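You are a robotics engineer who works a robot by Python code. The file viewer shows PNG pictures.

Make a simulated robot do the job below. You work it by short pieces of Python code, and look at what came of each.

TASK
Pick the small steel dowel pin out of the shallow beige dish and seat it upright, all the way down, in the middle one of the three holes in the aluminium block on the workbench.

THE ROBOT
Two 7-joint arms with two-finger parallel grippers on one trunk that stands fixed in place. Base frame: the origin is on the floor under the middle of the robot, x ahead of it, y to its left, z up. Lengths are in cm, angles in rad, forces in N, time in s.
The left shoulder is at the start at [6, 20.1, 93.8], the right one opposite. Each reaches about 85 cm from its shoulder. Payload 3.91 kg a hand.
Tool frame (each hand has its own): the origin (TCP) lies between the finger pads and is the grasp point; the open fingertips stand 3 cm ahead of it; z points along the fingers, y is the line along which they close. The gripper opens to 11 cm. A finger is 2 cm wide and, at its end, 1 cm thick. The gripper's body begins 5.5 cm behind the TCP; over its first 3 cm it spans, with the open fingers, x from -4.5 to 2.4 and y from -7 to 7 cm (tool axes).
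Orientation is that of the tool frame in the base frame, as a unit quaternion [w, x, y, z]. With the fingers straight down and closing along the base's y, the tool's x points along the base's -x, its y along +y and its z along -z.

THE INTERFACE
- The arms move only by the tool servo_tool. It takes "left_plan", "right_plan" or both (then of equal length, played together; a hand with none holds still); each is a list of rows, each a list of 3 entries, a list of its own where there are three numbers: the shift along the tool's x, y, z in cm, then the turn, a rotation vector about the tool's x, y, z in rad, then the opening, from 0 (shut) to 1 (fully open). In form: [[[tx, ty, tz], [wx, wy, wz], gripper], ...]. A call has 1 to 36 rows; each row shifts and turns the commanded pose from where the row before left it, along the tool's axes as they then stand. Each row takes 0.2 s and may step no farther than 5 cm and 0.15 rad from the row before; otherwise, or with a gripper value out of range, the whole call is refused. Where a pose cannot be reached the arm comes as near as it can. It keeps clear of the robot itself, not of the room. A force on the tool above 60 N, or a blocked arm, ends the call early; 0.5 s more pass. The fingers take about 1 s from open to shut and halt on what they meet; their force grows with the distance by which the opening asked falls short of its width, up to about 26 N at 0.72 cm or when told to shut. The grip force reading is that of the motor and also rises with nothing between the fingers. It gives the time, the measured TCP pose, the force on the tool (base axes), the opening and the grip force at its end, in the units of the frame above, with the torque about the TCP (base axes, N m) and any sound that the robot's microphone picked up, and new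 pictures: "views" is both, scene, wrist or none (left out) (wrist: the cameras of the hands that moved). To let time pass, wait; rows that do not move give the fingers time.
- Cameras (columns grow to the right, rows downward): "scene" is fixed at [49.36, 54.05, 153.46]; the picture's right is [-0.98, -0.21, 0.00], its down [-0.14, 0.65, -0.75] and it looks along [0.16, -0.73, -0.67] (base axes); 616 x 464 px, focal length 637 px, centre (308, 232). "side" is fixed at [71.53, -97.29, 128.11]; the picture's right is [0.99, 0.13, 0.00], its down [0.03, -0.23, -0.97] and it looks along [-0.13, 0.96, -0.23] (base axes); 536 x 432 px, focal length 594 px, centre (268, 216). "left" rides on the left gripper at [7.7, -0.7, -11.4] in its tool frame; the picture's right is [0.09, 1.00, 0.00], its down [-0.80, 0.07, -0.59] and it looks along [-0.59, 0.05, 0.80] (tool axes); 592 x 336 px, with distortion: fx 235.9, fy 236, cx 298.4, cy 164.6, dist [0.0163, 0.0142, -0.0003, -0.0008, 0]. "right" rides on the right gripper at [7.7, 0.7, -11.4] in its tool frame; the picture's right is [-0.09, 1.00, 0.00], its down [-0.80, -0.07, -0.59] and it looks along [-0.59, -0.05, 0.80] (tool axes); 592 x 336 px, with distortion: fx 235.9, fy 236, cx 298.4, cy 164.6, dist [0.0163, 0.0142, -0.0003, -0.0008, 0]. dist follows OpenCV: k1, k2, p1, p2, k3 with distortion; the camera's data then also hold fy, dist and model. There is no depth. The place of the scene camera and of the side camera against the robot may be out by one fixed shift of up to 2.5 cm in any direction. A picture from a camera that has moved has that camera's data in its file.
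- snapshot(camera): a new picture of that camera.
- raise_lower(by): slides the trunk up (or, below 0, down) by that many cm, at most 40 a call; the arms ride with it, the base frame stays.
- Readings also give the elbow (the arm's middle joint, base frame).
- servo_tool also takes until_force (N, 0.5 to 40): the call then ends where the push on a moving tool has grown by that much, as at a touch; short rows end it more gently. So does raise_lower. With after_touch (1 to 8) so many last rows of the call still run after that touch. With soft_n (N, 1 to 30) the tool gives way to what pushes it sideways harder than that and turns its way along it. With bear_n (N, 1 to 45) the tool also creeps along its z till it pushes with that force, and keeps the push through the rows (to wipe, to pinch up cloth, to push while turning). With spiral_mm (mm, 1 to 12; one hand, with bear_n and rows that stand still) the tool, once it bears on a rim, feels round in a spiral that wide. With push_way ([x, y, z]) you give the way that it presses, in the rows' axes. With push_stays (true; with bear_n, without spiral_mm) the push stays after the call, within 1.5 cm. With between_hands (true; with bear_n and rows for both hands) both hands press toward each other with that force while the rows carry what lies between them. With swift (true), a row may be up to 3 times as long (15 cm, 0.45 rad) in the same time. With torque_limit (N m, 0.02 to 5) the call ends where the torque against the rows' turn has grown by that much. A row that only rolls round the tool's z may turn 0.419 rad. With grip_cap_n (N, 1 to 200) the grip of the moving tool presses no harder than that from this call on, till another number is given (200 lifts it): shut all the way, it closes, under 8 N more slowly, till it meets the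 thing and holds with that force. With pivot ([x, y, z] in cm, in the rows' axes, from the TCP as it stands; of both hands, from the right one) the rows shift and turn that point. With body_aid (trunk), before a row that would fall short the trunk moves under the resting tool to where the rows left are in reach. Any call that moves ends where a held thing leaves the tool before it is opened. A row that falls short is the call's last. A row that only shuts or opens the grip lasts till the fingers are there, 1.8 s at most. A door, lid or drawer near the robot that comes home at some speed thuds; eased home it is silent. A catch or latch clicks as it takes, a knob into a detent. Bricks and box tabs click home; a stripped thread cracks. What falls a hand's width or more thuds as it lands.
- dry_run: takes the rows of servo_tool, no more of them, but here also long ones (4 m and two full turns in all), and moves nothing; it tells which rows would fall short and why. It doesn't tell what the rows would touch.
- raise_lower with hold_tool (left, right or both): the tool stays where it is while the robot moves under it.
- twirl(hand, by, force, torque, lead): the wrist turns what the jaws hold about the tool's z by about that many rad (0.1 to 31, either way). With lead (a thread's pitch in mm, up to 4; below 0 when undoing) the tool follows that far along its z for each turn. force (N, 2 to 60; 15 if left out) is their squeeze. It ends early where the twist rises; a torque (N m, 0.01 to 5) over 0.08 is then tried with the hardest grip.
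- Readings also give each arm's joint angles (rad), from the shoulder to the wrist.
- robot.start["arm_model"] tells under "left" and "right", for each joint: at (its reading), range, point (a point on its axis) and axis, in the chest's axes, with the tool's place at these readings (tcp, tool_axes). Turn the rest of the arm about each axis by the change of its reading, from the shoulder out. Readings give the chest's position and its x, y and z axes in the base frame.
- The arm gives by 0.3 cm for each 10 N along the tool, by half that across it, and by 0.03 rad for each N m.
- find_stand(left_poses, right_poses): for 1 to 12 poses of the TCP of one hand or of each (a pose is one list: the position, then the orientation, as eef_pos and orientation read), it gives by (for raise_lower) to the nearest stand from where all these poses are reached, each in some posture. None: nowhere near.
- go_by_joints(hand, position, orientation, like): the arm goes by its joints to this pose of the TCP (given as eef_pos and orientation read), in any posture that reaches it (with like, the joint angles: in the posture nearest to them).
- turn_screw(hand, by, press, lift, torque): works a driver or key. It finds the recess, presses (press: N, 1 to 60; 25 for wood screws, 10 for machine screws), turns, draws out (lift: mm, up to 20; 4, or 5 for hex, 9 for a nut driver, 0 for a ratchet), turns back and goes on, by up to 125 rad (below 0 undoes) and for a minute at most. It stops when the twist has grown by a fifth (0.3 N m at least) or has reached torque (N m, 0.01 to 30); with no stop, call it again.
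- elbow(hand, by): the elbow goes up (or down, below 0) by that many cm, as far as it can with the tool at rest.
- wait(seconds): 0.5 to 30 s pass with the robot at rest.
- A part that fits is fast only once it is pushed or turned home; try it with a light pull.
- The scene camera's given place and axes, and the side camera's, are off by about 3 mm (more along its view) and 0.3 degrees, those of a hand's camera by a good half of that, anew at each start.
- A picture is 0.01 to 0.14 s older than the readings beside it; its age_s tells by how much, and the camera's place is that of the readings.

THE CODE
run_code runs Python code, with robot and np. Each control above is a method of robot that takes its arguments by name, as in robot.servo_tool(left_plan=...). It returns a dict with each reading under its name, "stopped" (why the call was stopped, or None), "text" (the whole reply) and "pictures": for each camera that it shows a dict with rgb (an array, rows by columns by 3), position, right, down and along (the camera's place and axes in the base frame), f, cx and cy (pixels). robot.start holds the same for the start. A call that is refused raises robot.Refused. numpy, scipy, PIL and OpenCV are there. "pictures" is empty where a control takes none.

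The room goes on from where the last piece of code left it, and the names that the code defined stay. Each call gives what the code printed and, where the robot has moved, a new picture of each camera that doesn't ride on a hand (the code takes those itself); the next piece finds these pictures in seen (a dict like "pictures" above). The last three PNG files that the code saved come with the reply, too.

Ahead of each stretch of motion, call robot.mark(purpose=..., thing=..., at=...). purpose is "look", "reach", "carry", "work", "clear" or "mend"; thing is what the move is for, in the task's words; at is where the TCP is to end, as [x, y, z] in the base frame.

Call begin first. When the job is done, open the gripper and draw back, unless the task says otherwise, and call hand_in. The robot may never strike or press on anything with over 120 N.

Request:
begin()

```text
The code runs in /workdir/runs/start0.
clock: 0.0
left_eef_pos: [40.99, 17.5, 118.62]
left_orientation: [-0.001, 0.0, 1.0, 0.0]
left_contact_force: [0.6, 0.0, 0.5]
left_wrist_torque: [0.01, 0.04, 0.0]
left_gripper_width: 11.01
left_grip_force: 0.0
left_joint angles: [-0.538, 0.281, -0.089, 0.986, -0.321, 2.011, 0.332]
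left_elbow: [14.15, 26.97, 125.9]
right_eef_pos: [43.0, -11.24, 117.78]
right_orientation: [0.0, -0.001, 1.0, 0.0]
right_contact_force: [-1.0, 0.5, 0.7]
right_wrist_torque: [-0.02, 0.04, 0.02]
right_gripper_width: 11.02
right_grip_force: 0.0
right_joint angles: [-0.559, 0.415, 0.019, 0.899, -0.33, 2.002, 0.464]
right_elbow: [17.4, -23.92, 125.23]
trunk travel left (down, up): [-38.2, 20.8]
chest position: [0.13, 0.03, 93.79]
chest axes: [[1.0, 0.0, -0.0016], [0.0, 1.0, -0.0001], [0.0016, 0.0001, 1.0]]
at 0 s; pictures: scene, side
```

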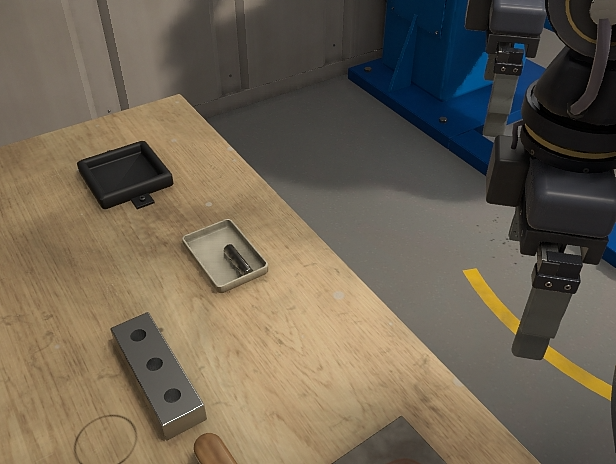

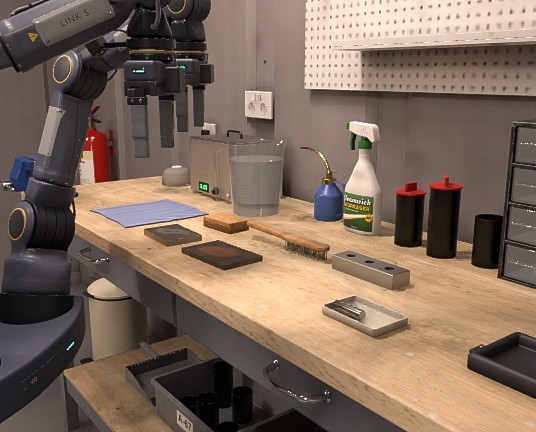

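```python
from PIL import Image
import cv2
print(robot.start.keys())
P=robot.start['pictures']
for k,v in P.items():
    print(k,{a:b for a,b in v.items() if a!='rgb'})
def crop(p,box,s,name):
    im=Image.fromarray(np.asarray(p['rgb']).astype('uint8')).crop(box)
    im=im.resize((im.width*s,im.height*s),Image.BICUBIC); im.save(name)
crop(P['scene'],(170,205,290,305),8,'a.png')
crop(P['side'],(310,240,430,350),8,'b.png')
crop(P['scene'],(95,300,225,450),6,'c.png')
print(robot.start['arm_model'])
```

```text
dict_keys(['stopped', 'text', 'clock', 'left_eef_pos', 'left_orientation', 'left_contact_force', 'left_wrist_torque', 'left_gripper_width', 'left_grip_force', 'left_joint angles', 'left_elbow', 'right_eef_pos', 'right_orientation', 'right_contact_force', 'right_wrist_torque', 'right_gripper_width', 'right_grip_force', 'right_joint angles', 'right_elbow', 'trunk travel left (down, up)', 'chest position', 'chest axes', 'pictures', 'arm_model'])
scene {'position': array([ 49.36,  54.05, 153.46]), 'right': array([-0.9771, -0.2129,  0.    ]), 'down': array([-0.1418,  0.6507, -0.746 ]), 'along': array([ 0.1588, -0.7289, -0.666 ]), 'f': 637.4, 'cx': 308.0, 'cy': 232.0, 'age_s': 0.023}
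right {'position': array([ 35.45, -10.54, 129.21]), 'right': array([8.89e-02, 9.96e-01, 5.00e-04]), 'down': array([ 0.8014, -0.0718,  0.5938]), 'along': array([ 0.5915, -0.0524, -0.8046]), 'f': 235.9, 'cx': 298.4, 'cy': 164.6, 'fy': 236.0, 'dist': array([ 0.0163,  0.0142, -0.0003, -0.0008,  0.    ]), 'model': 'radial', 'age_s': 0.02}
left {'position': array([ 33.32,  17.05, 130.15]), 'right': array([-8.620e-02,  9.963e-01,  3.000e-04]), 'down': array([0.8015, 0.0692, 0.594 ]), 'along': array([ 0.5918,  0.0514, -0.8045]), 'f': 235.9, 'cx': 298.4, 'cy': 164.6, 'fy': 236.0, 'dist': array([ 0.0163,  0.0142, -0.0003, -0.0008,  0.    ]), 'model': 'radial', 'age_s': 0.031}
side {'position': array([ 71.53, -97.29, 128.11]), 'right': array([0.9909, 0.1347, 0.    ]), 'down': array([ 0.0314, -0.2307, -0.9725]), 'along': array([-0.131 ,  0.9637, -0.2328]), 'f': 593.5, 'cx': 268.0, 'cy': 216.0, 'age_s': 0.027}
{'left': {'at': [-0.53774, 0.28187, -0.08919, 0.98629, -0.32114, 2.00992, 0.33231], 'range': [[-2.25147, 2.25147], [-1.46608, 2.05949], [-2.56563, 2.56563], [0.03491, 2.6529], [-2.86234, 2.86234], [-2.00713, 2.00713], [-3.00197, 3.00197]], 'point': [[5.87, 14.61, -15.08], [5.85, 20.13, 0.03], [8.25, 22.11, 9.68], [13.87, 26.73, 32.2], [22.4, 23.78, 36.47], [40.53, 17.52, 45.53], [40.55, 17.52, 38.53]], 'axis': [[-0.0015, 0.3428, 0.9394], [0.5126, 0.8069, -0.2936], [-0.2373, -0.1954, -0.9516], [0.4371, 0.8533, -0.2843], [-0.8545, 0.2953, -0.4274], [0.3262, 0.9453, 0.0011], [-0.0026, -0.0002, 1.0]], 'slides': [False, False, False, False, False, False, False], 'tcp': [40.58, 17.52, 25.03], 'tool_axes': [[-1.0, 0.0, -0.0026], [0.0, 1.0, 0.0002], [0.0026, 0.0002, -1.0]]}, 'right': {'at': [-0.55833, 0.41539, 0.0199, 0.89919, -0.33057, 2.00189, 0.46443], 'range': [[-2.25147, 2.25147],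 [-1.46608, 2.05949], [-2.56563, 2.56563], [0.03491, 2.6529], [-2.86234, 2.86234], [-2.00713, 2.00713], [-3.00197, 3.00197]], 'point': [[5.87, -14.63, -15.09], [5.85, -20.15, 0.03], [9.3, -21.3, 9.49], [17.36, -23.98, 31.58], [25.47, -19.92, 35.77], [42.68, -11.29, 44.67], [42.7, -11.29, 37.67]], 'axis': [[0.0015, 0.343, -0.9393], [-0.5302, 0.7967, 0.2901], [0.3407, -0.1131, 0.9334], [-0.5455, 0.7848, 0.2942], [0.8115, 0.4067, 0.4197], [-0.4479, 0.8941, -0.0005], [0.002, 0.0005, -1.0]], 'slides': [False, False, False, False, False, False, False], 'tcp': [42.72, -11.28, 24.17], 'tool_axes': [[-1.0, 0.0001, -0.002], [0.0001, 1.0, 0.0005], [0.002, 0.0005, -1.0]]}}
at 0 s; pictures: a.png, b.png, c.png
```

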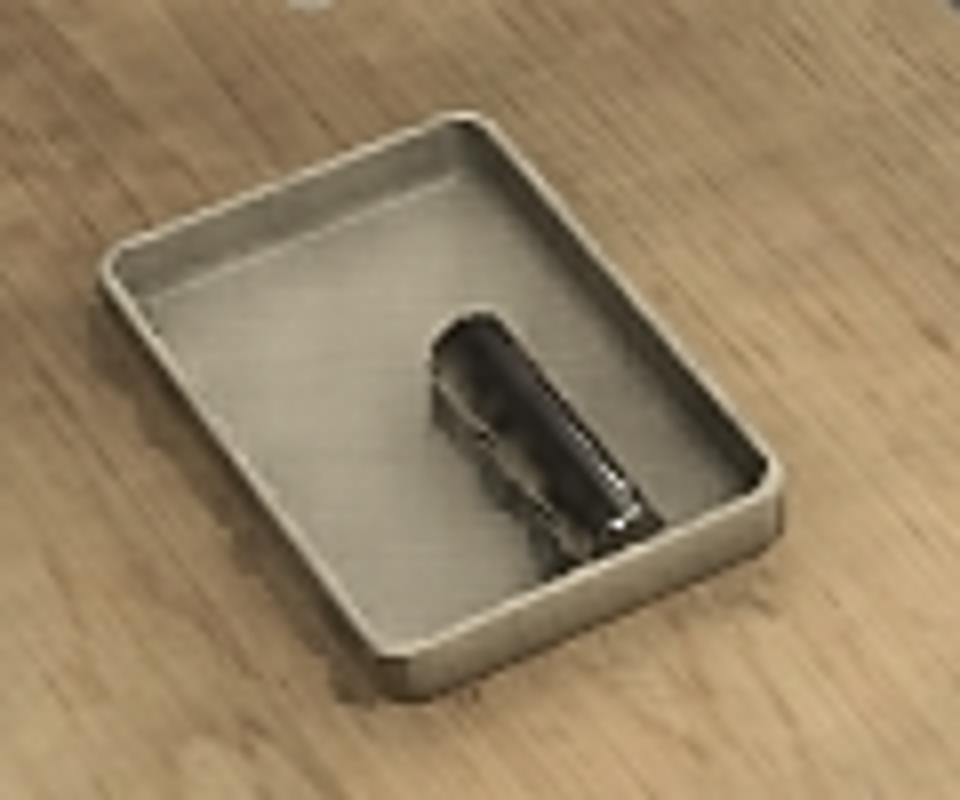

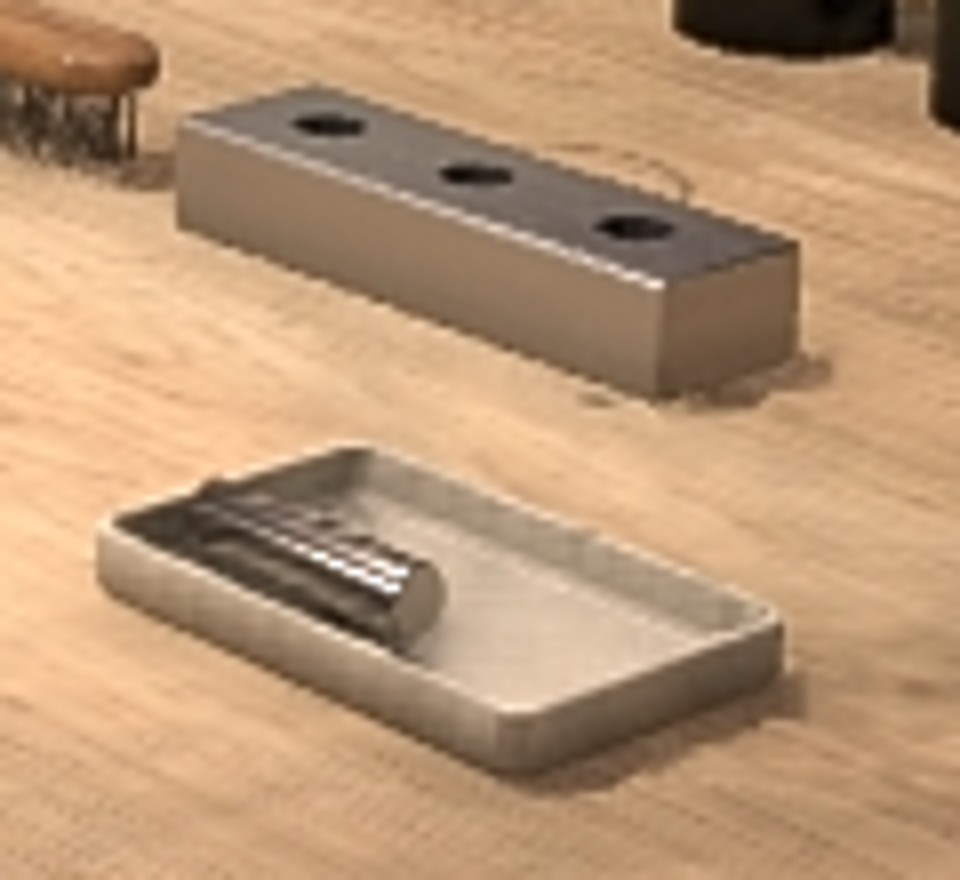

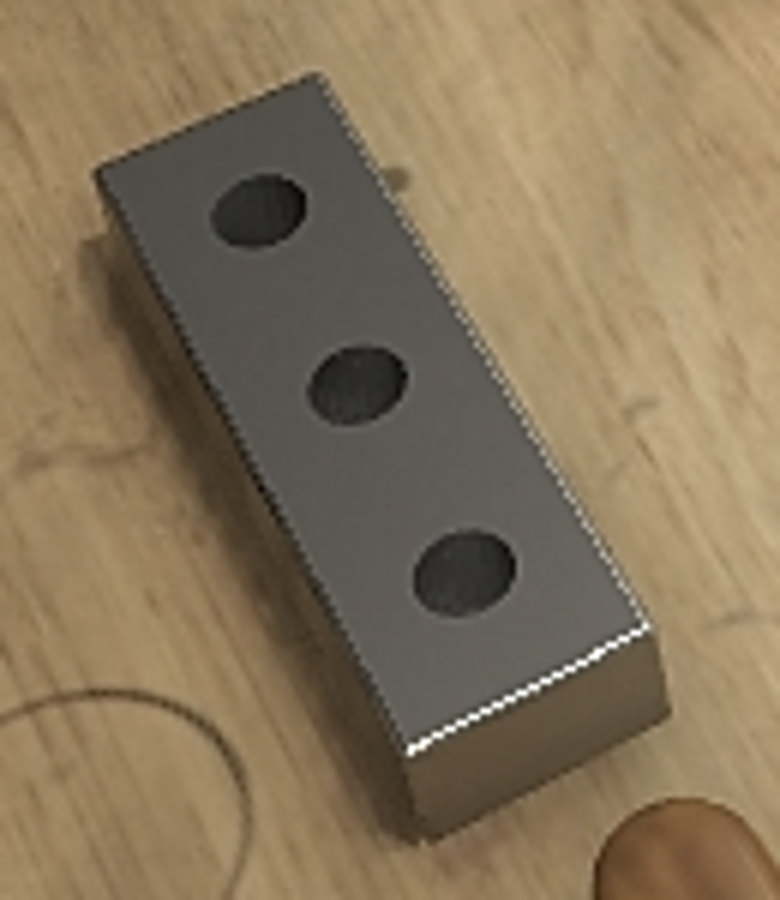

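```python
def ray(p,u,v):
    if 'dist' in p:
        K=np.array([[p['f'],0,p['cx']],[0,p['fy'],p['cy']],[0,0,1]])
        x,y=cv2.undistortPoints(np.array([[[u,v]]],float),K,np.array(p['dist']))[0,0]
    else:
        x,y=(u-p['cx'])/p['f'],(v-p['cy'])/p['f']
    d=p['along']+x*p['right']+y*p['down']
    return np.array(p['position']),d/np.linalg.norm(d)
def proj(p,X):
    d=np.array(X,float)-p['position']
    c=np.array([d@p['right'],d@p['down'],d@p['along']])
    if 'dist' in p:
        K=np.array([[p['f'],0,p['cx']],[0,p['fy'],p['cy']],[0,0,1]])
        return cv2.projectPoints(c.reshape(1,3),np.zeros(3),np.zeros(3),K,np.array(p['dist']))[0].ravel()
    return np.array([p['cx']+p['f']*c[0]/c[2],p['cy']+p['f']*c[1]/c[2]])
def tri(rs):
    A=np.zeros((3,3));b=np.zeros(3)
    for o,d in rs:
        M=np.eye(3)-np.outer(d,d);A+=M;b+=M@o
    X=np.linalg.solve(A,b)
    return X,[round(float(np.linalg.norm(np.cross(X-o,d))),2) for o,d in rs]
def onz(p,u,v,z):
    o,d=ray(p,u,v);return o+d*(z-o[2])/d[2]
np.set_printoptions(precision=3,suppress=True)
A=lambda x,y:(170+x/8-.5,205+y/8-.5)
B=lambda x,y:(310+x/8-.5,240+y/8-.5)
C=lambda x,y:(95+x/6-.5,300+y/6-.5)
prs={'h_near':(C(259,210),B(635,227)),'h_mid':(C(358,385),B(476,174)),'h_far':(C(464,573),B(330,124)),
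'blk1':(C(320,72),B(660,287)),'blk2':(C(96,172),B(800,242)),'blk3':(C(650,626),B(180,122)),'blk4':(C(408,752),B(312,86)),
'blk3bot':(C(670,712),B(180,226)),
'dish1':(A(470,112),B(510,718)),'dish2':(A(102,265),B(785,615)),'dish3':(A(782,478),B(100,527)),'dish4':(A(390,660),B(355,443)),
'pinend':(A(468,350),B(418,605))}
for k,(a,b) in prs.items():
    print(k,tri([ray(P['scene'],*a),ray(P['side'],*b)]))
crop(P['left'],(0,0,592,336),2,'a.png');crop(P['right'],(0,0,592,336),2,'b.png')
```

```text
h_near (array([79.802, 10.381, 92.925]), [0.13, 0.13])
h_mid (array([76.221, 13.967, 92.909]), [0.1, 0.1])
h_far (array([72.692, 17.523, 92.918]), [0.07, 0.07])
blk1 (array([80.131,  6.573, 92.775]), [0.13, 0.13])
blk2 (array([83.526, 10.089, 92.818]), [0.1, 0.1])
blk3 (array([68.987, 17.76 , 92.746]), [0.1, 0.1])
blk4 (array([72.283, 21.18 , 92.815]), [0.12, 0.12])
blk3bot (array([68.981, 17.788, 89.97 ]), [0.02, 0.02])
dish1 (array([ 76.22 , -14.256,  91.379]), [0.24, 0.24])
dish2 (array([81.57 , -8.776, 91.388]), [0.11, 0.11])
dish3 (array([68.133, -6.119, 91.398]), [0.1, 0.1])
dish4 (array([73.351, -0.553, 91.389]), [0.15, 0.15])
pinend (array([74.541, -8.402, 91.034]), [0.13, 0.13])
at 0 s; pictures: a.png, b.png
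```

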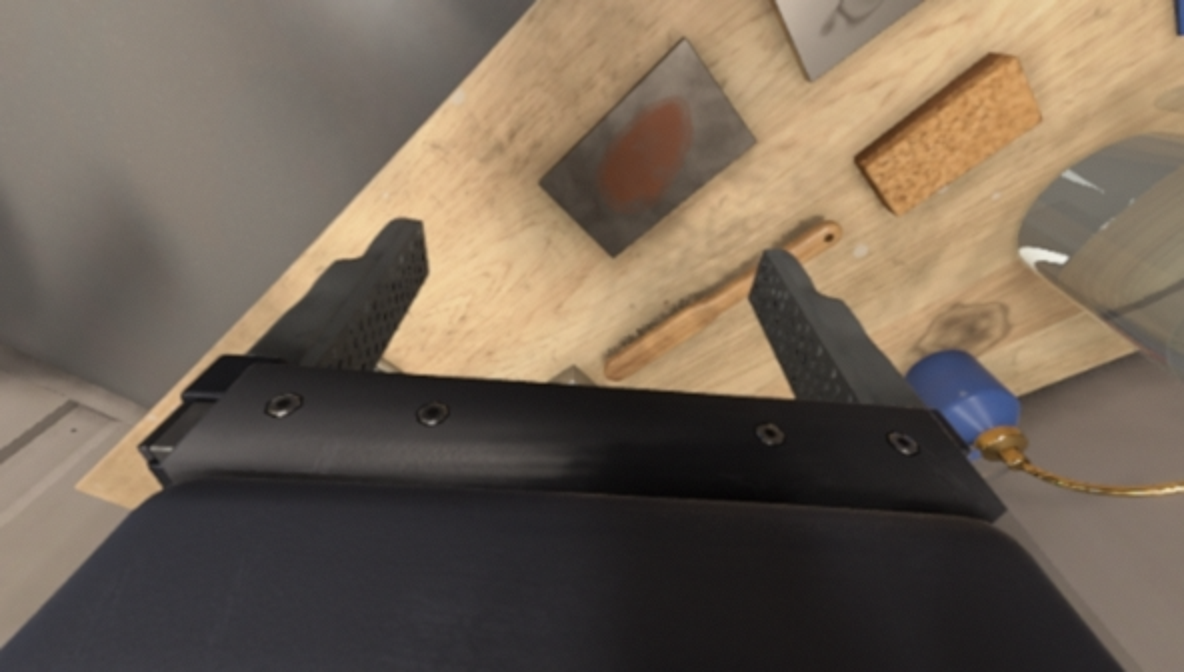

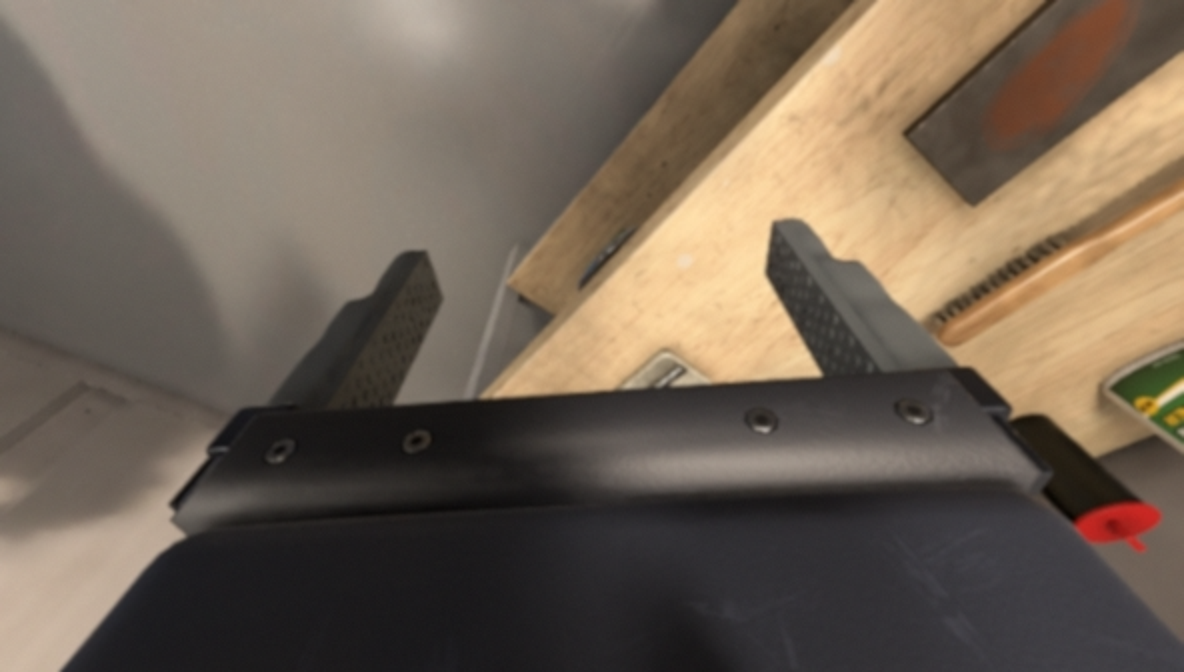

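```python
def snap(cam,n=6):
    ims=[]
    for i in range(n):
        r=robot.snapshot(camera=cam)
        p=r['pictures'][cam]; ims.append(np.asarray(p['rgb']).astype(float))
    p=dict(p); p['rgb']=np.mean(ims,0); p['sd']=np.std(ims,0).mean()
    return p
S0={c:snap(c) for c in ['scene','side','left','right']}
print({c:S0[c]['sd'] for c in S0})
def crop(p,box,s,name,gam=1.0):
    a=np.asarray(p['rgb']).astype(float)[box[1]:box[3],box[0]:box[2]]
    a=cv2.resize(a,None,fx=s,fy=s,interpolation=cv2.INTER_CUBIC)
    a=255*(np.clip(a,0,255)/255)**gam
    im=Image.fromarray(a.astype('uint8'))
    if name: im.save(name)
    return im
crop(S0['scene'],(212,235,262,285),18,'a.png',0.6)
crop(S0['side'],(320,288,375,332),18,'b.png',0.7)
crop(S0['scene'],(460,20,616,380),3,'c.png',0.6)
```

```text
{'scene': np.float64(0.660010463956747), 'side': np.float64(0.6915124153171791), 'left': np.float64(4.56312720339207), 'right': np.float64(3.524365412974142)}
at 0 s; pictures: a.png, b.png, c.png
```

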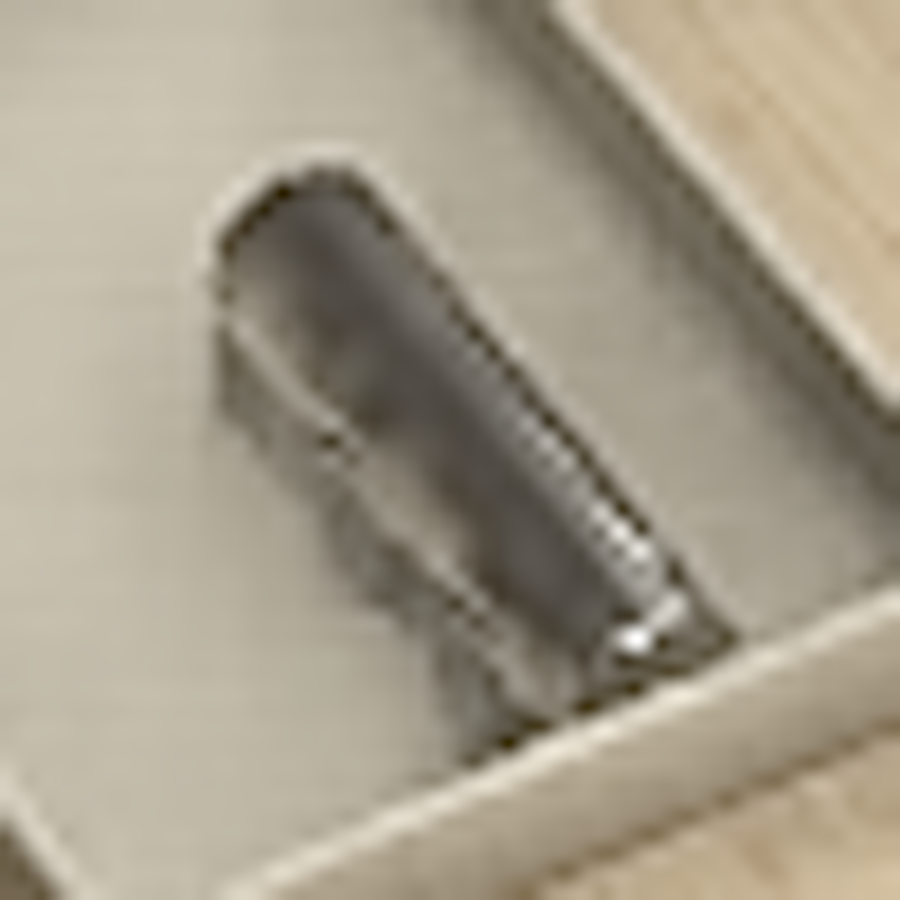

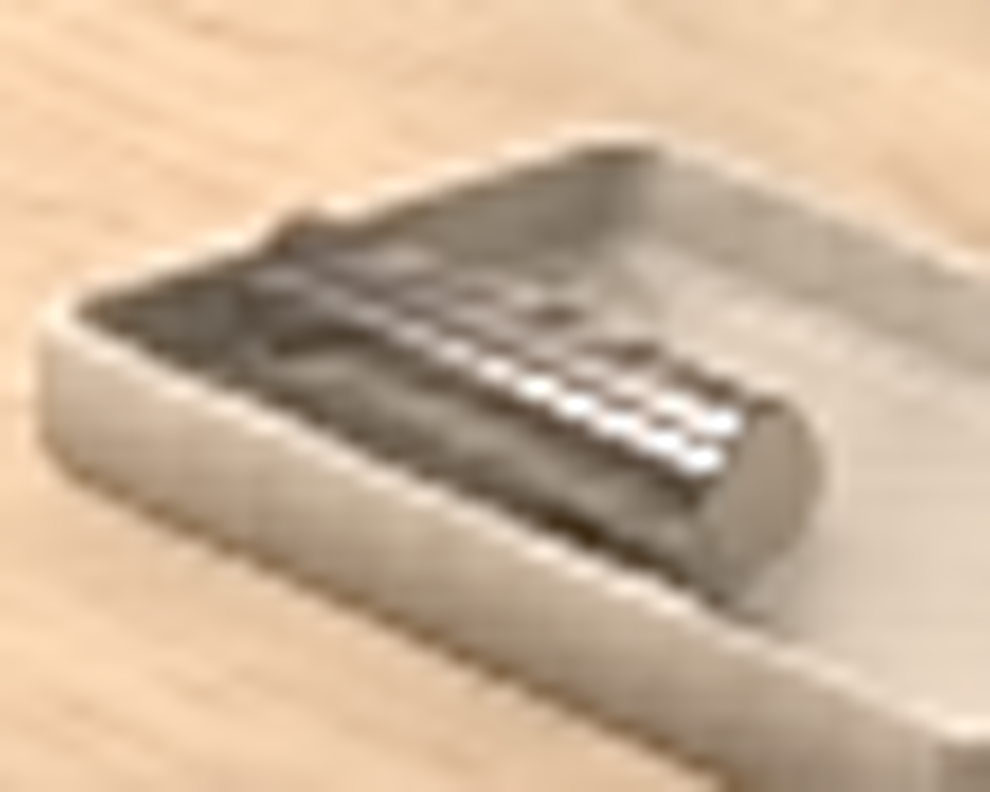

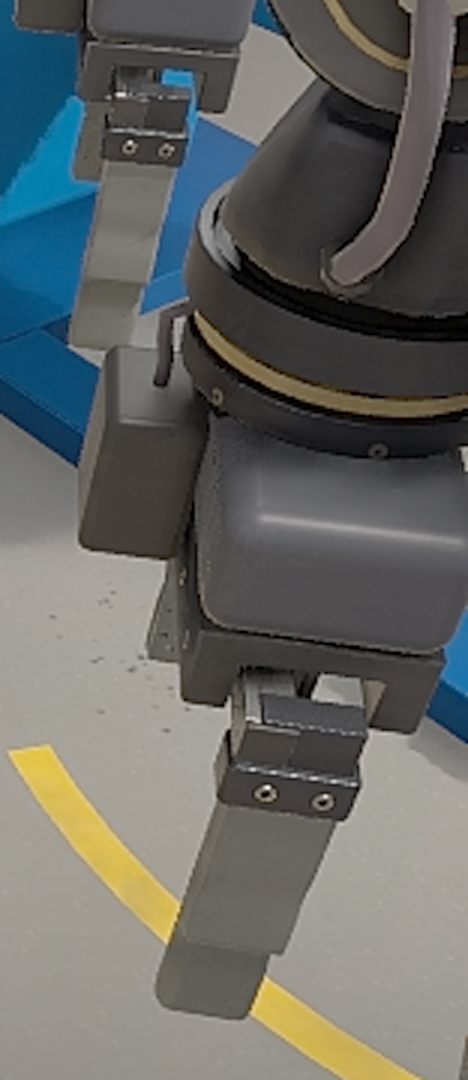

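```python
from scipy.spatial.transform import Rotation as Rot
from PIL import ImageDraw
def q2R(q): return Rot.from_quat([q[1],q[2],q[3],q[0]]).as_matrix()
def R2q(R):
    q=Rot.from_matrix(R).as_quat(); return [float(q[3]),float(q[0]),float(q[1]),float(q[2])]
def overlay(p,box,s,name,lines,gam=1.0,col=(255,0,0)):
    im=crop(p,box,s,None,gam); d=ImageDraw.Draw(im)
    for L in lines:
        pts=[tuple((proj(p,X)+.5-np.array(box[:2]))*s) for X in L]
        if len(pts)==1: d.ellipse([pts[0][0]-2,pts[0][1]-2,pts[0][0]+2,pts[0][1]+2],fill=col)
        else: d.line(pts,fill=col,width=1)
    if name: im.save(name)
    return im
def fingers(pos,R,w):
    out=[]
    for sg in (1,-1):
        for y in (w/2,w/2+1):
            out.append([np.array(pos)+R@np.array([x,sg*y,z]) for x,z in [(-1,-3),(-1,3),(1,3),(1,-3)]])
    return out
st=robot.start
L=fingers(st['left_eef_pos'],q2R(st['left_orientation']),11)+fingers(st['right_eef_pos'],q2R(st['right_orientation']),11)
overlay(S0['scene'],(460,20,616,380),3,'a.png',L,0.6)
overlay(S0['side'],(100,20,240,170),7,'b.png',L,0.6)
overlay(S0['left'],(100,60,500,260),3,'c.png',L[:4],0.6)
print('spot',tri([ray(P['scene'],339,295.5),ray(P['side'],257,305)]), onz(P['right'],341.5,130.5,90))
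print('plate',tri([ray(P['left'],269.5,90.5),ray(P['right'],452,65.5)]),tri([ray(P['left'],306,128),ray(P['right'],486,103)]))
print('plate fixed',tri([ray(P['scene'],401,416),ray(P['side'],224,266)]))
```

```text
spot (array([57.324, -3.863, 89.954]), [0.37, 0.37]) [57.121 -4.38  90.   ]
plate (array([47.78 , 13.214, 88.893]), [0.16, 0.16]) (array([54.321, 20.34 , 89.609]), [0.01, 0.01])
plate fixed (array([47.613, 13.393, 90.825]), [0.01, 0.01])
at 0 s; pictures: a.png, b.png, c.png
```

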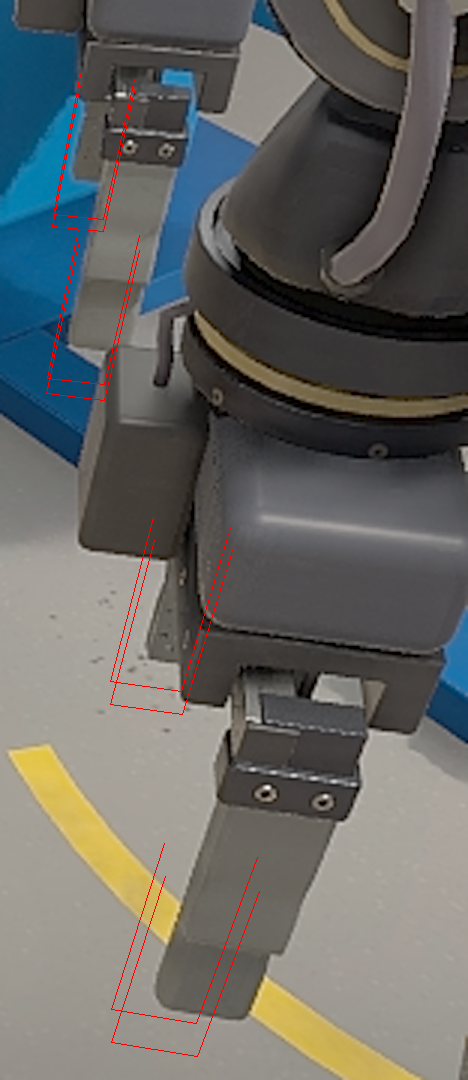

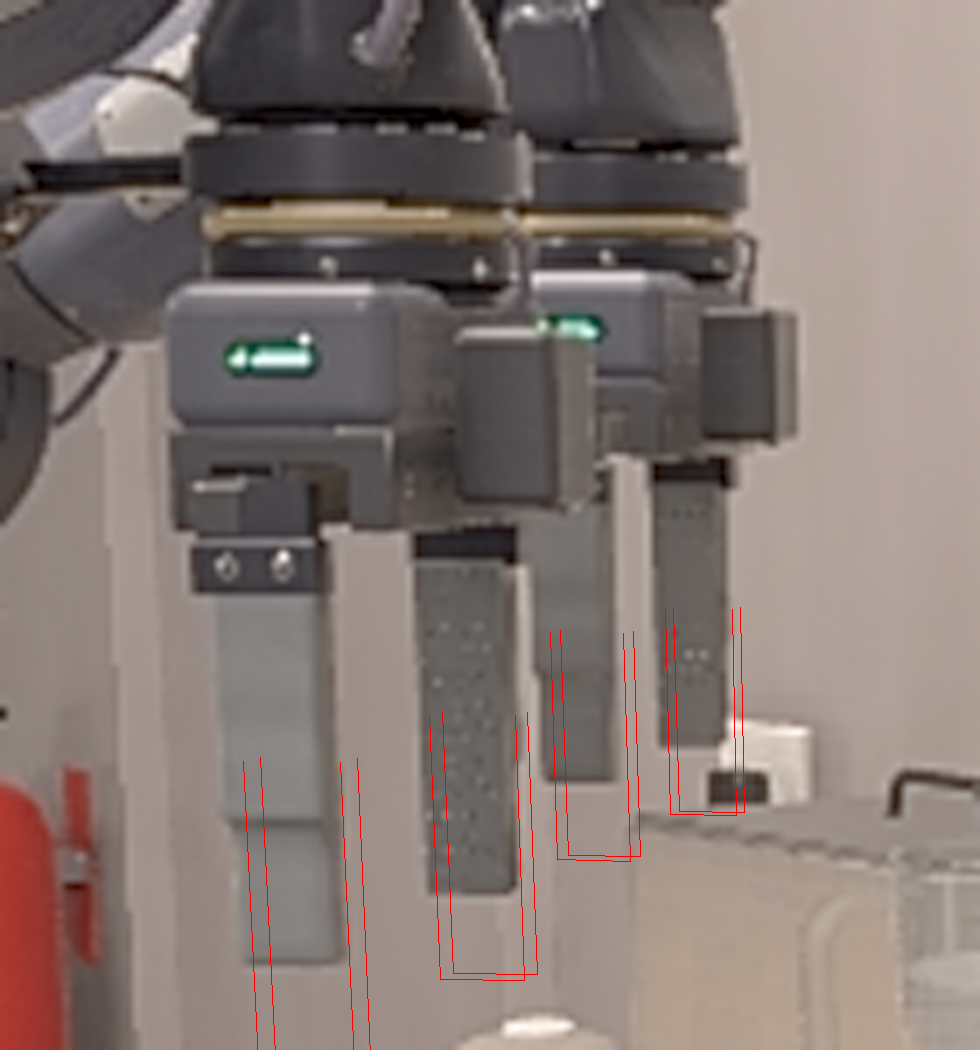

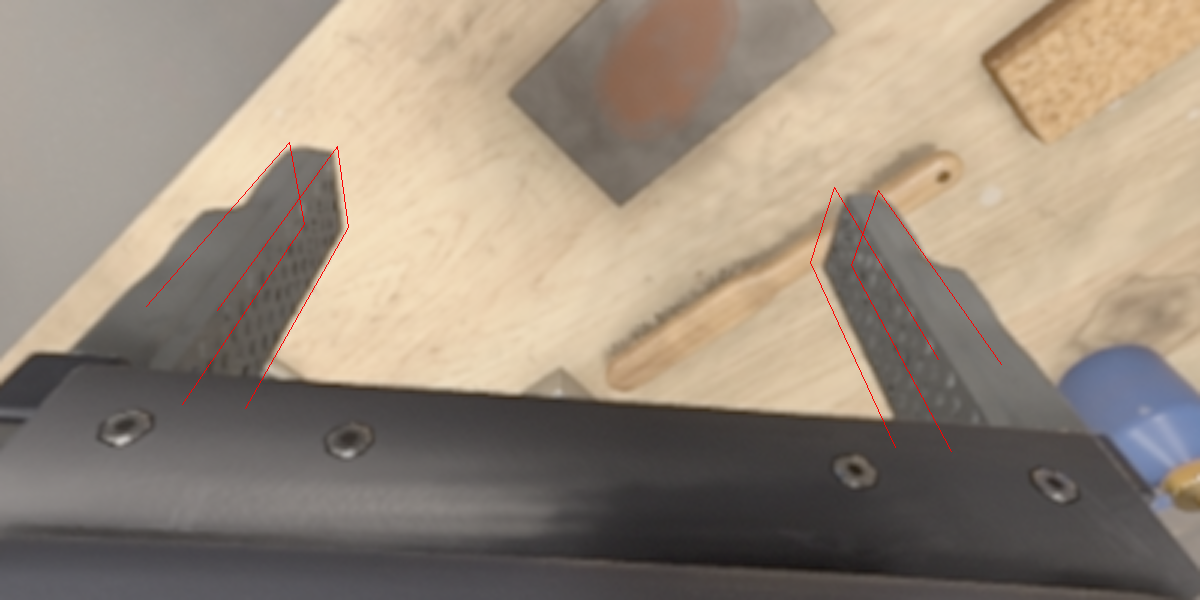

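```python
from scipy.optimize import least_squares
lp,rp=np.array(st['left_eef_pos']),np.array(st['right_eef_pos'])
sc=lambda x,y:np.array((460+x/3-.5,20+y/3-.5)); sd=lambda x,y:np.array((100+x/7-.5,20+y/7-.5))
obs=[('scene',lp+[0,6.4,-3],sc(203,1016)),('scene',rp+[0,6.4,-3],sc(100,348)),
('side',rp+[0,-6,-3],sd(293,961)),('side',rp+[0,6,-3],sd(474,891)),('side',lp+[0,-6,-3],sd(580,780)),('side',lp+[0,6,-3],sd(694,745))]
def sh(p,t):
    q=dict(p);q['position']=p['position']+t;return q
f=lambda t:np.concatenate([proj(sh(P[c],t),X)-uv for c,X,uv in obs])
r=least_squares(f,np.zeros(3));print(r.x,r.fun);T=r.x
SC,SD=sh(S0['scene'],T),sh(S0['side'],T)
G={k:tri([ray(SC,*a),ray(SD,*b)])[0] for k,(a,b) in prs.items()}
for k in G:print(k,G[k])
def cyl(a,b,r,p=None,n=24):
    a,b=np.array(a,float),np.array(b,float);d=(b-a)/np.linalg.norm(b-a)
    e1=np.cross(d,[0.01,0.02,1]) if p is None else np.cross(d,(a+b)/2-p['position'])
    e1/=np.linalg.norm(e1);e2=np.cross(d,e1)
    th=np.linspace(0,2*np.pi,n+1)
    return [[c+r*(np.cos(t)*e1+np.sin(t)*e2) for t in th] for c in (a,b)]+[[a+r*e1,b+r*e1],[a-r*e1,b-r*e1]]
a=np.array([74.5,-8.35,91.0])+T; b=np.array([70.45,-4.0,91.0])+T
overlay(SC,(212,235,262,285),18,'a.png',cyl(a,b,0.8,SC),0.6)
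overlay(SD,(320,288,375,332),18,'b.png',cyl(a,b,0.8,SD),0.7)
circ=lambda c,r:[np.array(c)+r*np.array([np.cos(t),np.sin(t),0]) for t in np.linspace(0,2*np.pi,33)]
overlay(SC,(120,320,195,410),10,'c.png',[circ(G[k],r) for k in('h_near','h_mid','h_far') for r in (0.8,1.0)],0.6)
```

```text
[ 0.57  -0.465 -2.051] [-1.339 -1.007  1.023  2.563 -0.417 -0.958 -0.868 -0.867  0.117 -0.028
 -0.374 -0.37 ]
h_near [80.372  9.916 90.874]
h_mid [76.791 13.503 90.858]
h_far [73.262 17.058 90.867]
blk1 [80.701  6.108 90.724]
blk2 [84.096  9.625 90.767]
blk3 [69.556 17.295 90.695]
blk4 [72.852 20.715 90.764]
blk3bot [69.551 17.323 87.919]
dish1 [ 76.79  -14.721  89.328]
dish2 [82.139 -9.241 89.337]
dish3 [68.703 -6.584 89.347]
dish4 [73.921 -1.017 89.339]
pinend [75.111 -8.867 88.983]
at 0 s; pictures: a.png, b.png, c.png
```

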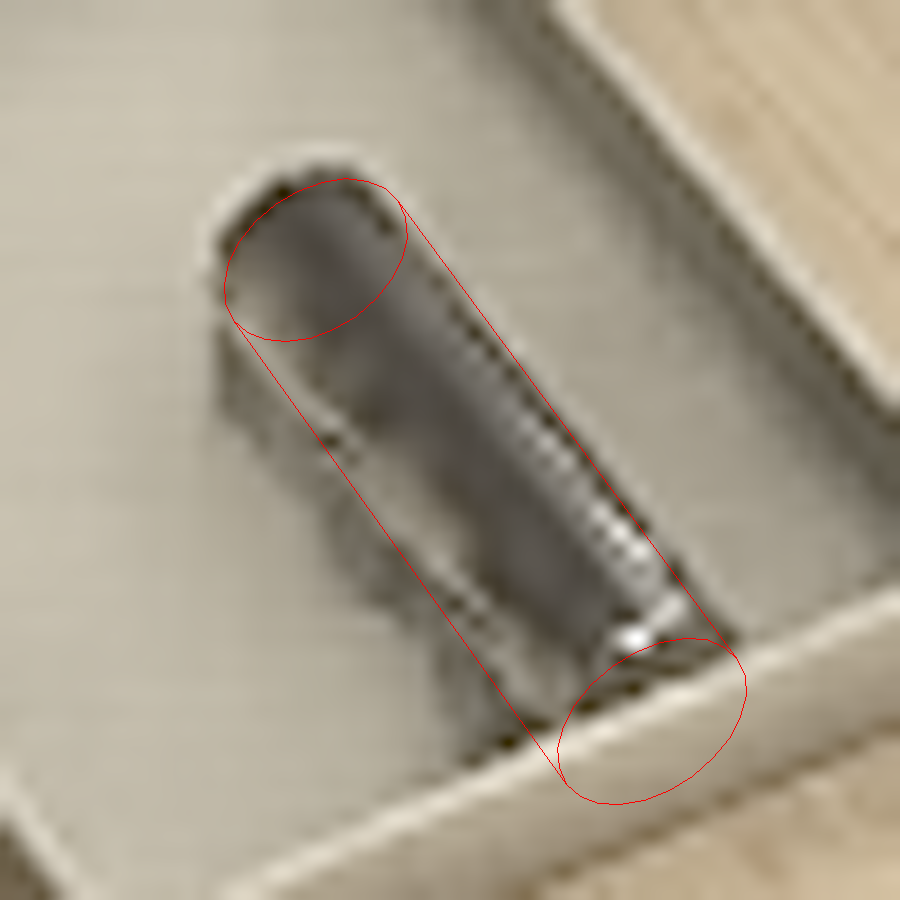

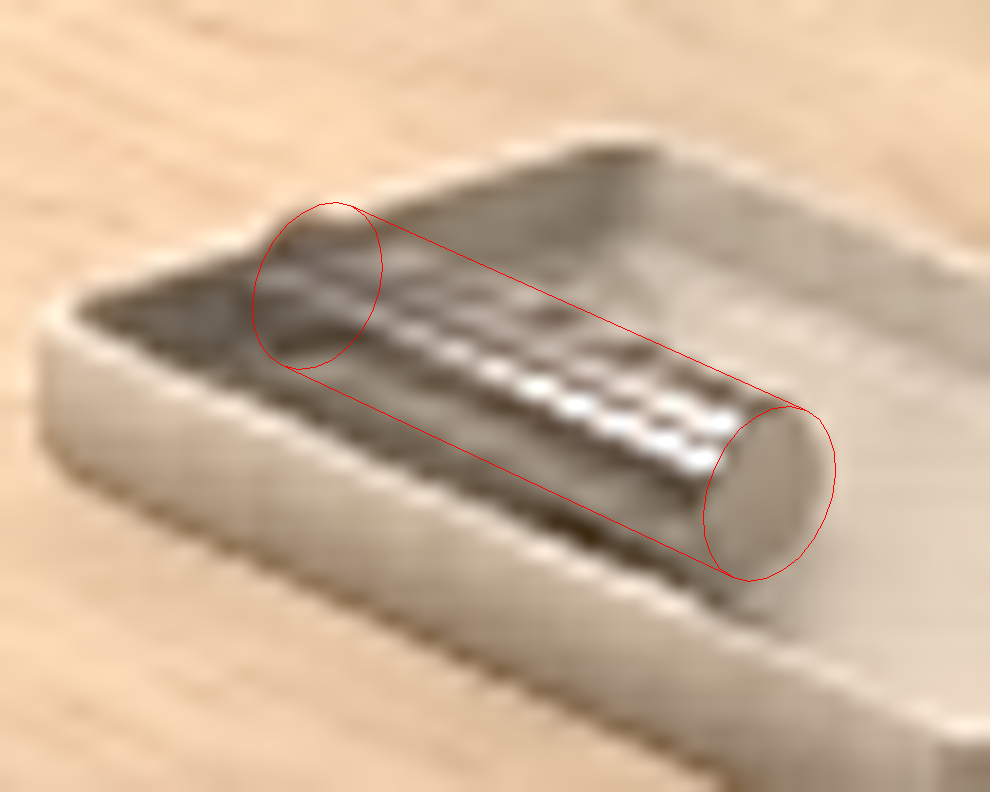

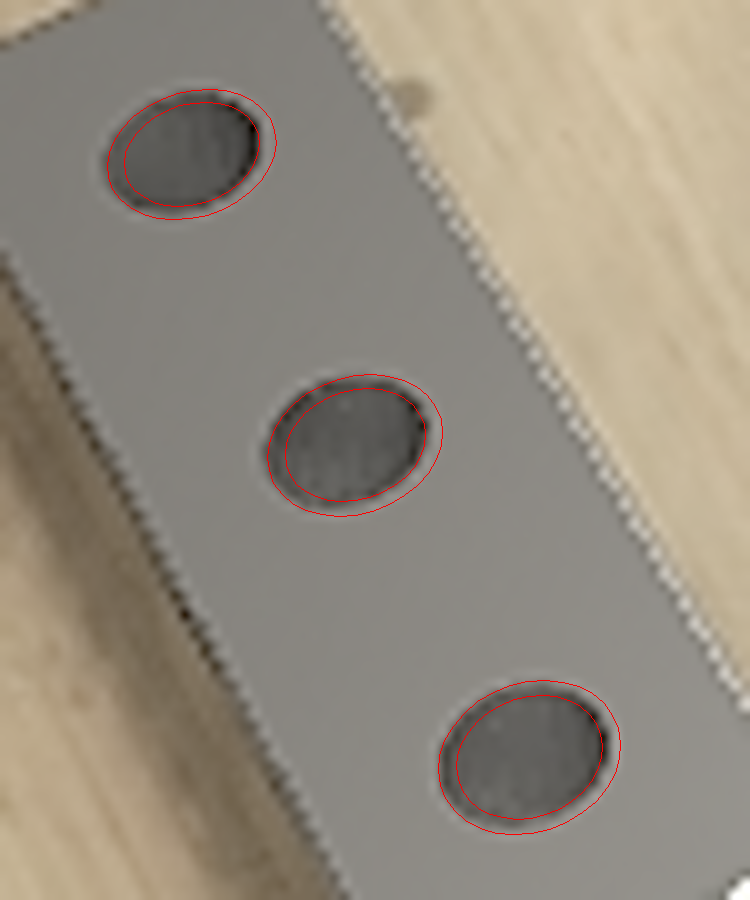

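```python
def toolR(head,pitch,cam_down=True):
    h=np.radians(head);p=np.radians(pitch)
    f=np.array([np.cos(h),np.sin(h),0]);up=np.array([0,0,1.])
    z=f*np.sin(p)-up*np.cos(p)
    x=-(f*np.cos(p)+up*np.sin(p))
    if not cam_down:x=-x
    return np.column_stack([x,np.cross(z,x),z])
def rows_from(p0,R0,poses):
    rows=[];p,R=np.array(p0,float),R0
    for p1,R1,g in poses:
        rows.append([[float(v) for v in R.T@(p1-p)],[float(v) for v in Rot.from_matrix(R.T@R1).as_rotvec()],float(g)])
        p,R=np.array(p1,float),R1
    return rows
def slerp(R0,R1,s): return R0@Rot.from_rotvec(s*Rot.from_matrix(R0.T@R1).as_rotvec()).as_matrix()
ease=lambda s:0.5-0.5*np.cos(np.pi*np.clip(s,0,1))
def seg(p0,R0,p1,R1,g0,g1,n,e=ease):
    return [(p0+(p1-p0)*e(i/n),slerp(R0,R1,e(i/n)),g0+(g1-g0)*min(1,i/(0.7*n))) for i in range(1,n+1)]
pa=np.array([75.15,-8.9,88.95]);pb=np.array([71.0,-4.6,88.95])
d=(pa-pb)/np.linalg.norm(pa-pb);head=np.degrees(np.arctan2(d[1],d[0]));print(head,np.linalg.norm(pa-pb))
Rg=toolR(head,45)
corner=pb+1.4*d;corner[2]=88.3
pg=corner-Rg@np.array([1,0,3.])
ppre=pg-3*Rg[:,2]+[0,0,2.5]
print(pg,ppre)
R0=q2R(st['left_orientation'])
tip_t=Rg.T@(pa-pg);print('tip in tool',tip_t)
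for hd in (15,30,45):
    Ri=toolR(hd,45,False)
    pi_=G['h_mid']+[0,0,2]-Ri@tip_t
    poses=[(ppre,Rg,.31),(pg,Rg,.31),(pg+[0,0,7],Rg,0),(pi_,Ri,0),(pi_-[0,0,4.6],Ri,0)]
    r=robot.dry_run(left_plan=rows_from(lp,R0,poses));print(hd,pi_,r['text'])
print(r.keys())
```

```text
-46.016978030719144 5.975993641228214
[70.99  -4.59  91.128] [69.517 -3.063 95.75 ]
tip in tool [-2.695  0.     5.776]
15 [74.686 12.939 98.848] every row is in reach
30 [74.904 12.413 98.848] every row is in reach
45 [75.25  11.962 98.848] left hand would fall short: row 4, 5 (row 4: joint 4 at its end (1 is at the shoulder); short by 11.7 cm and 1.431 rad; another posture of the arm reaches the last pose; with body_aid the robot looks for a place from which the rows are in reach)
dict_keys(['stopped', 'text', 'left hand would fall short', 'pictures'])
at 0 s; pictures: scene, side
```

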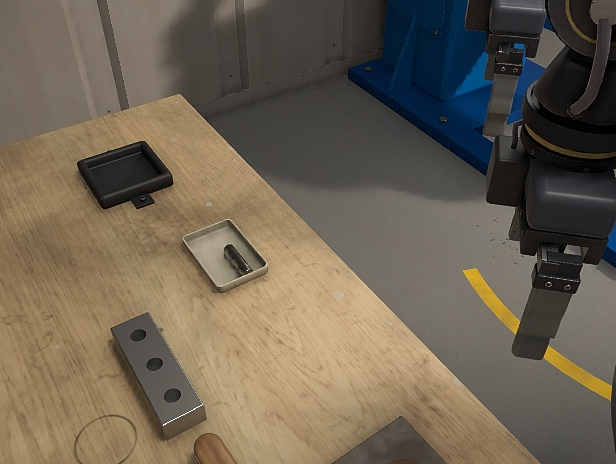

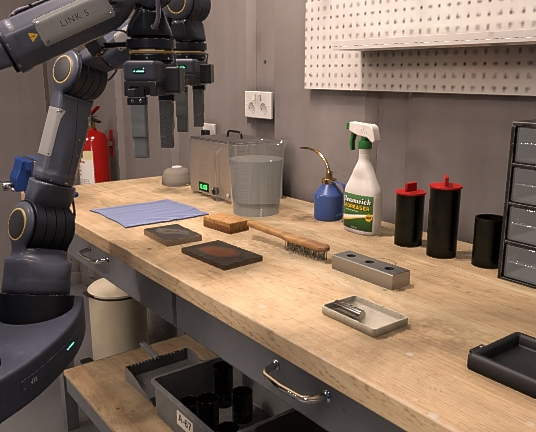

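```python
M=st['arm_model']['left']
def fk(q,chest=np.array(st['chest position'])):
    R=np.eye(3);t=np.zeros(3);pts=[]
    for i in range(7):
        a=np.array(M['axis'][i]);a/=np.linalg.norm(a);c=np.array(M['point'][i])
        pts.append(R@c+t+chest)
        Rj=Rot.from_rotvec(a*(q[i]-M['at'][i])).as_matrix()
        t=t+R@(c-Rj@c);R=R@Rj
    return R@np.array(M['tcp'])+t+chest,R@np.array(M['tool_axes']).T,pts
lo,hi=np.array(M['range']).T
def ik(p,R,q0):
    q0=np.clip(q0,lo+1e-3,hi-1e-3)
    def f(q):
        a,b,_=fk(q);return np.r_[a-p,30*Rot.from_matrix(b.T@R).as_rotvec(),0.3*(q-q0)]
    r=least_squares(f,q0,bounds=(lo,hi));return r.x,np.linalg.norm(r.fun[:6])
q=np.array(M['at'])
app=seg(lp,R0,ppre,Rg,1,.31,16)
for p,R,g in app+[(pg,Rg,0)]: q,e=ik(p,R,q)
print('grasp',q,e,fk(q)[2][3]);qg=q
for hd in (0,15,30):
    q=qg;Ri=toolR(hd,45,False);pi_=G['h_mid']+[0,0,2]-Ri@tip_t
    print(hd,Rot.from_matrix(Ri@Rg.T).as_rotvec())
    for i,(p,R,g) in enumerate(seg(pg+[0,0,7],Rg,pi_,Ri,0,0,16,lambda s:s)):
        q,e=ik(p,R,q)
        if i%2: print(q,round(e,2),R[:,2],fk(q)[2][3],p+R@tip_t)
print(robot.dry_run(left_plan=rows_from(lp,R0,app))['text'])
```

```text
grasp [-0.206  1.027  0.235  0.938 -0.18   0.623 -0.513] 0.0004586167379461728 [ 34.264  20.59  112.326]
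0 [ 1.748 -0.742 -1.748]
[-0.248  1.01   0.249  0.696 -0.254  0.953 -0.769] 0.0 [ 0.454 -0.45  -0.769] [ 33.694  19.712 113.17 ] [74.854 -6.924 95.413]
[-0.249  1.036  0.251  0.604 -0.331  1.073 -1.059] 0.0 [ 0.438 -0.374 -0.818] [ 34.124  19.321 112.526] [74.593 -4.637 94.778]
[-0.253  1.047  0.242  0.552 -0.412  1.142 -1.345] 0.0 [ 0.443 -0.287 -0.849] [ 34.288  19.074 112.264] [74.441 -2.043 94.122]
[-0.251  1.035  0.228  0.559 -0.497  1.151 -1.622] 0.0 [ 0.469 -0.199 -0.86 ] [ 34.11   19.287 112.544] [74.459  0.824 93.52 ]
[-0.24   1.001  0.216  0.622 -0.585  1.106 -1.883] 0.0 [ 0.514 -0.119 -0.849] [ 33.597  20.047 113.313] [74.692  3.902 93.044]
[-0.219  0.953  0.209  0.72  -0.678  1.018 -2.13 ] 0.0 [ 0.573 -0.055 -0.818] [ 32.839  21.255 114.316] [75.164  7.107 92.752]
[-0.185  0.899  0.208  0.833 -0.775  0.901 -2.367] 0.0 [ 0.64  -0.014 -0.769] [ 31.959  22.789 115.287] [75.872 10.34  92.685]
[-0.136  0.849  0.217  0.943 -0.87   0.768 -2.605] 0.0 [ 0.707  0.    -0.707] [ 31.073  24.579 116.035] [76.791 13.503 92.858]
15 [ 1.757 -0.488 -1.571]
[-0.263  1.025  0.233  0.659 -0.254  0.992 -0.734] 0.0 [ 0.443 -0.436 -0.783] [ 33.844  19.114 112.93 ] [74.897 -6.897 95.299]
[-0.28   1.073  0.218  0.519 -0.331  1.152 -0.995] 0.0 [ 0.416 -0.341 -0.843] [ 34.499  17.973 111.836] [74.684 -4.587 94.597]
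[-0.299  1.113  0.188  0.411 -0.411  1.262 -1.26 ] 0.0 [ 0.412 -0.233 -0.881] [ 34.929  16.877 110.963] [74.572 -1.981 93.916]
[-0.312  1.124  0.151  0.378 -0.493  1.3   -1.517] 0.0 [ 0.432 -0.12  -0.894] [ 34.958  16.367 110.807] [74.613  0.885 93.325]
[-0.317  1.094  0.114  0.441 -0.581  1.261 -1.748] 0.0 [ 0.473 -0.013 -0.881] [ 34.487  16.683 111.652] [74.843  3.949 92.885]
[-0.315  1.039  0.08   0.565 -0.679  1.165 -1.953] 0.0 [ 0.533  0.078 -0.843] [ 33.64   17.552 113.076] [75.285  7.133 92.645]
[-0.308  0.975  0.05   0.712 -0.787  1.036 -2.135] 0.0 [ 0.605  0.146 -0.783] [ 32.609  18.7   114.592] [75.94  10.349 92.632]
[-0.293  0.912  0.019  0.859 -0.907  0.885 -2.3  ] 0.0 [ 0.683  0.183 -0.707] [ 31.536  20.002 115.946] [76.791 13.503 92.858]
30 [ 1.743 -0.245 -1.387]
[-0.275  1.04   0.22   0.623 -0.252  1.028 -0.7  ] 0.0 [ 0.433 -0.425 -0.795] [ 34.009  18.564 112.649] [74.959 -6.872 95.202]
[-0.305  1.12   0.19   0.418 -0.327  1.237 -0.937] 0.0 [ 0.394 -0.315 -0.864] [ 34.974  16.61  110.833] [74.803 -4.543 94.445]
[-0.34   1.232  0.142  0.164 -0.4    1.432 -1.202] 0.01 [ 0.377 -0.188 -0.907] [ 36.016  14.013 108.058] [74.733 -1.929 93.746]
[-0.359  1.293  0.076  0.035 -0.47   1.52  -1.459] 0.33 [ 0.384 -0.054 -0.922] [ 36.398  12.6   106.481] [74.792  0.93  93.165]
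[-0.367  1.299  0.01   0.035 -0.541  1.518 -1.69 ] 0.28 [ 0.415  0.077 -0.907] [ 36.35   12.272 106.396] [75.013  3.979 92.755]
[-0.376  1.223 -0.053  0.217 -0.619  1.407 -1.864] 0.01 [ 0.465  0.194 -0.864] [ 35.507  13.134 108.704] [75.418  7.146 92.555]
[-0.391  1.122 -0.109  0.458 -0.721  1.242 -1.998] 0.0 [ 0.533  0.289 -0.795] [ 34.106  14.284 111.627] [76.014 10.348 92.588]
[-0.404  1.044 -0.162  0.659 -0.841  1.075 -2.116] 0.0 [ 0.612  0.354 -0.707] [ 32.812  15.196 113.773] [76.791 13.503 92.858]
every row is in reach
at 0 s; pictures: scene, side
```

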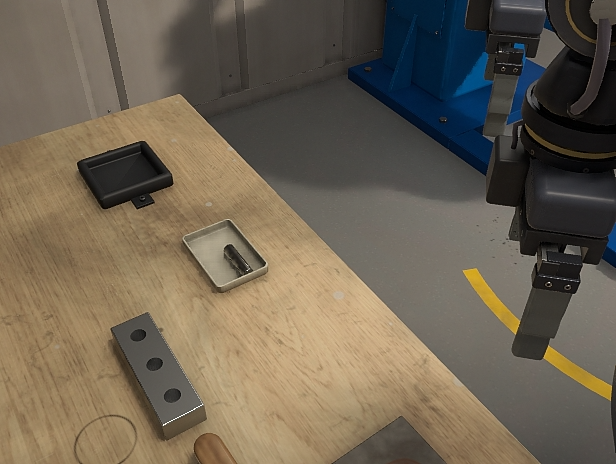

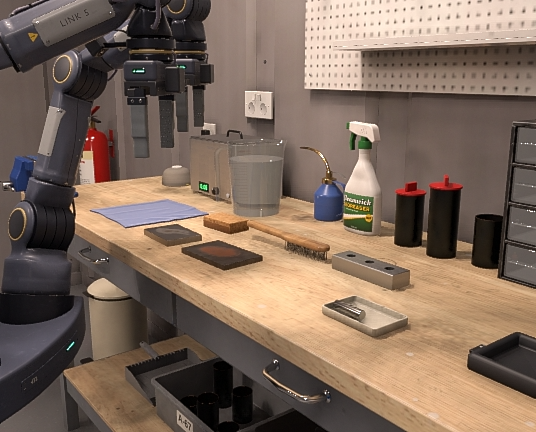

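```python
robot.mark(purpose="reach",thing="steel dowel pin",at=[float(v) for v in pg])
r=robot.servo_tool(left_plan=rows_from(lp,R0,app));print(r['text'])
cmd=(ppre.copy(),Rg.copy());r1=r
S1={c:snap(c) for c in ['scene','side','left']}
def pose(r):return np.array(r['left_eef_pos']),q2R(r['left_orientation'])
p,R=pose(r)
F=fingers(p,R,r['left_gripper_width'])
overlay(S1['left'],(150,0,450,230),4,'a.png',cyl(pa,pb,.8,S1['left'])+F+[[G[k] for k in('dish1','dish2','dish4','dish3','dish1')]],0.8)
overlay(sh(S1['side'],T),(220,190,420,350),5,'b.png',F,0.7)
overlay(sh(S1['scene'],T),(170,150,350,310),6,'c.png',F,0.7)
```

```text
clock: 4.2
left_eef_pos: [69.44, -3.02, 95.95]
left_orientation: [0.35, 0.36, 0.852, -0.149]
left_contact_force: [0.6, 0.2, 0.4]
left_wrist_torque: [-0.01, -0.01, 0.0]
left_gripper_width: 3.5
left_grip_force: 0.0
left_joint angles: [-0.218, 0.902, 0.225, 0.995, -0.164, 0.686, -0.494]
left_elbow: [31.91, 21.79, 115.1]
right_eef_pos: [43.02, -11.28, 117.82]
right_orientation: [0.0, -0.001, 1.0, 0.0]
right_contact_force: [-0.3, -0.2, 0.0]
right_wrist_torque: [0.02, -0.02, 0.02]
right_gripper_width: 11.02
right_grip_force: 0.1
right_joint angles: [-0.559, 0.415, 0.019, 0.897, -0.332, 2.005, 0.464]
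right_elbow: [17.4, -23.92, 125.23]
left joints allow a turn about the tool's z of: [2.793, -4.014]
trunk travel left (down, up): [-38.2, 20.8]
chest position: [0.26, -0.04, 93.77]
chest axes: [[1.0, 0.0, -0.0022], [0.0, 1.0, 0.0001], [0.0022, -0.0001, 1.0]]
at 4 s; pictures: scene, side, a.png, b.png, c.png
```

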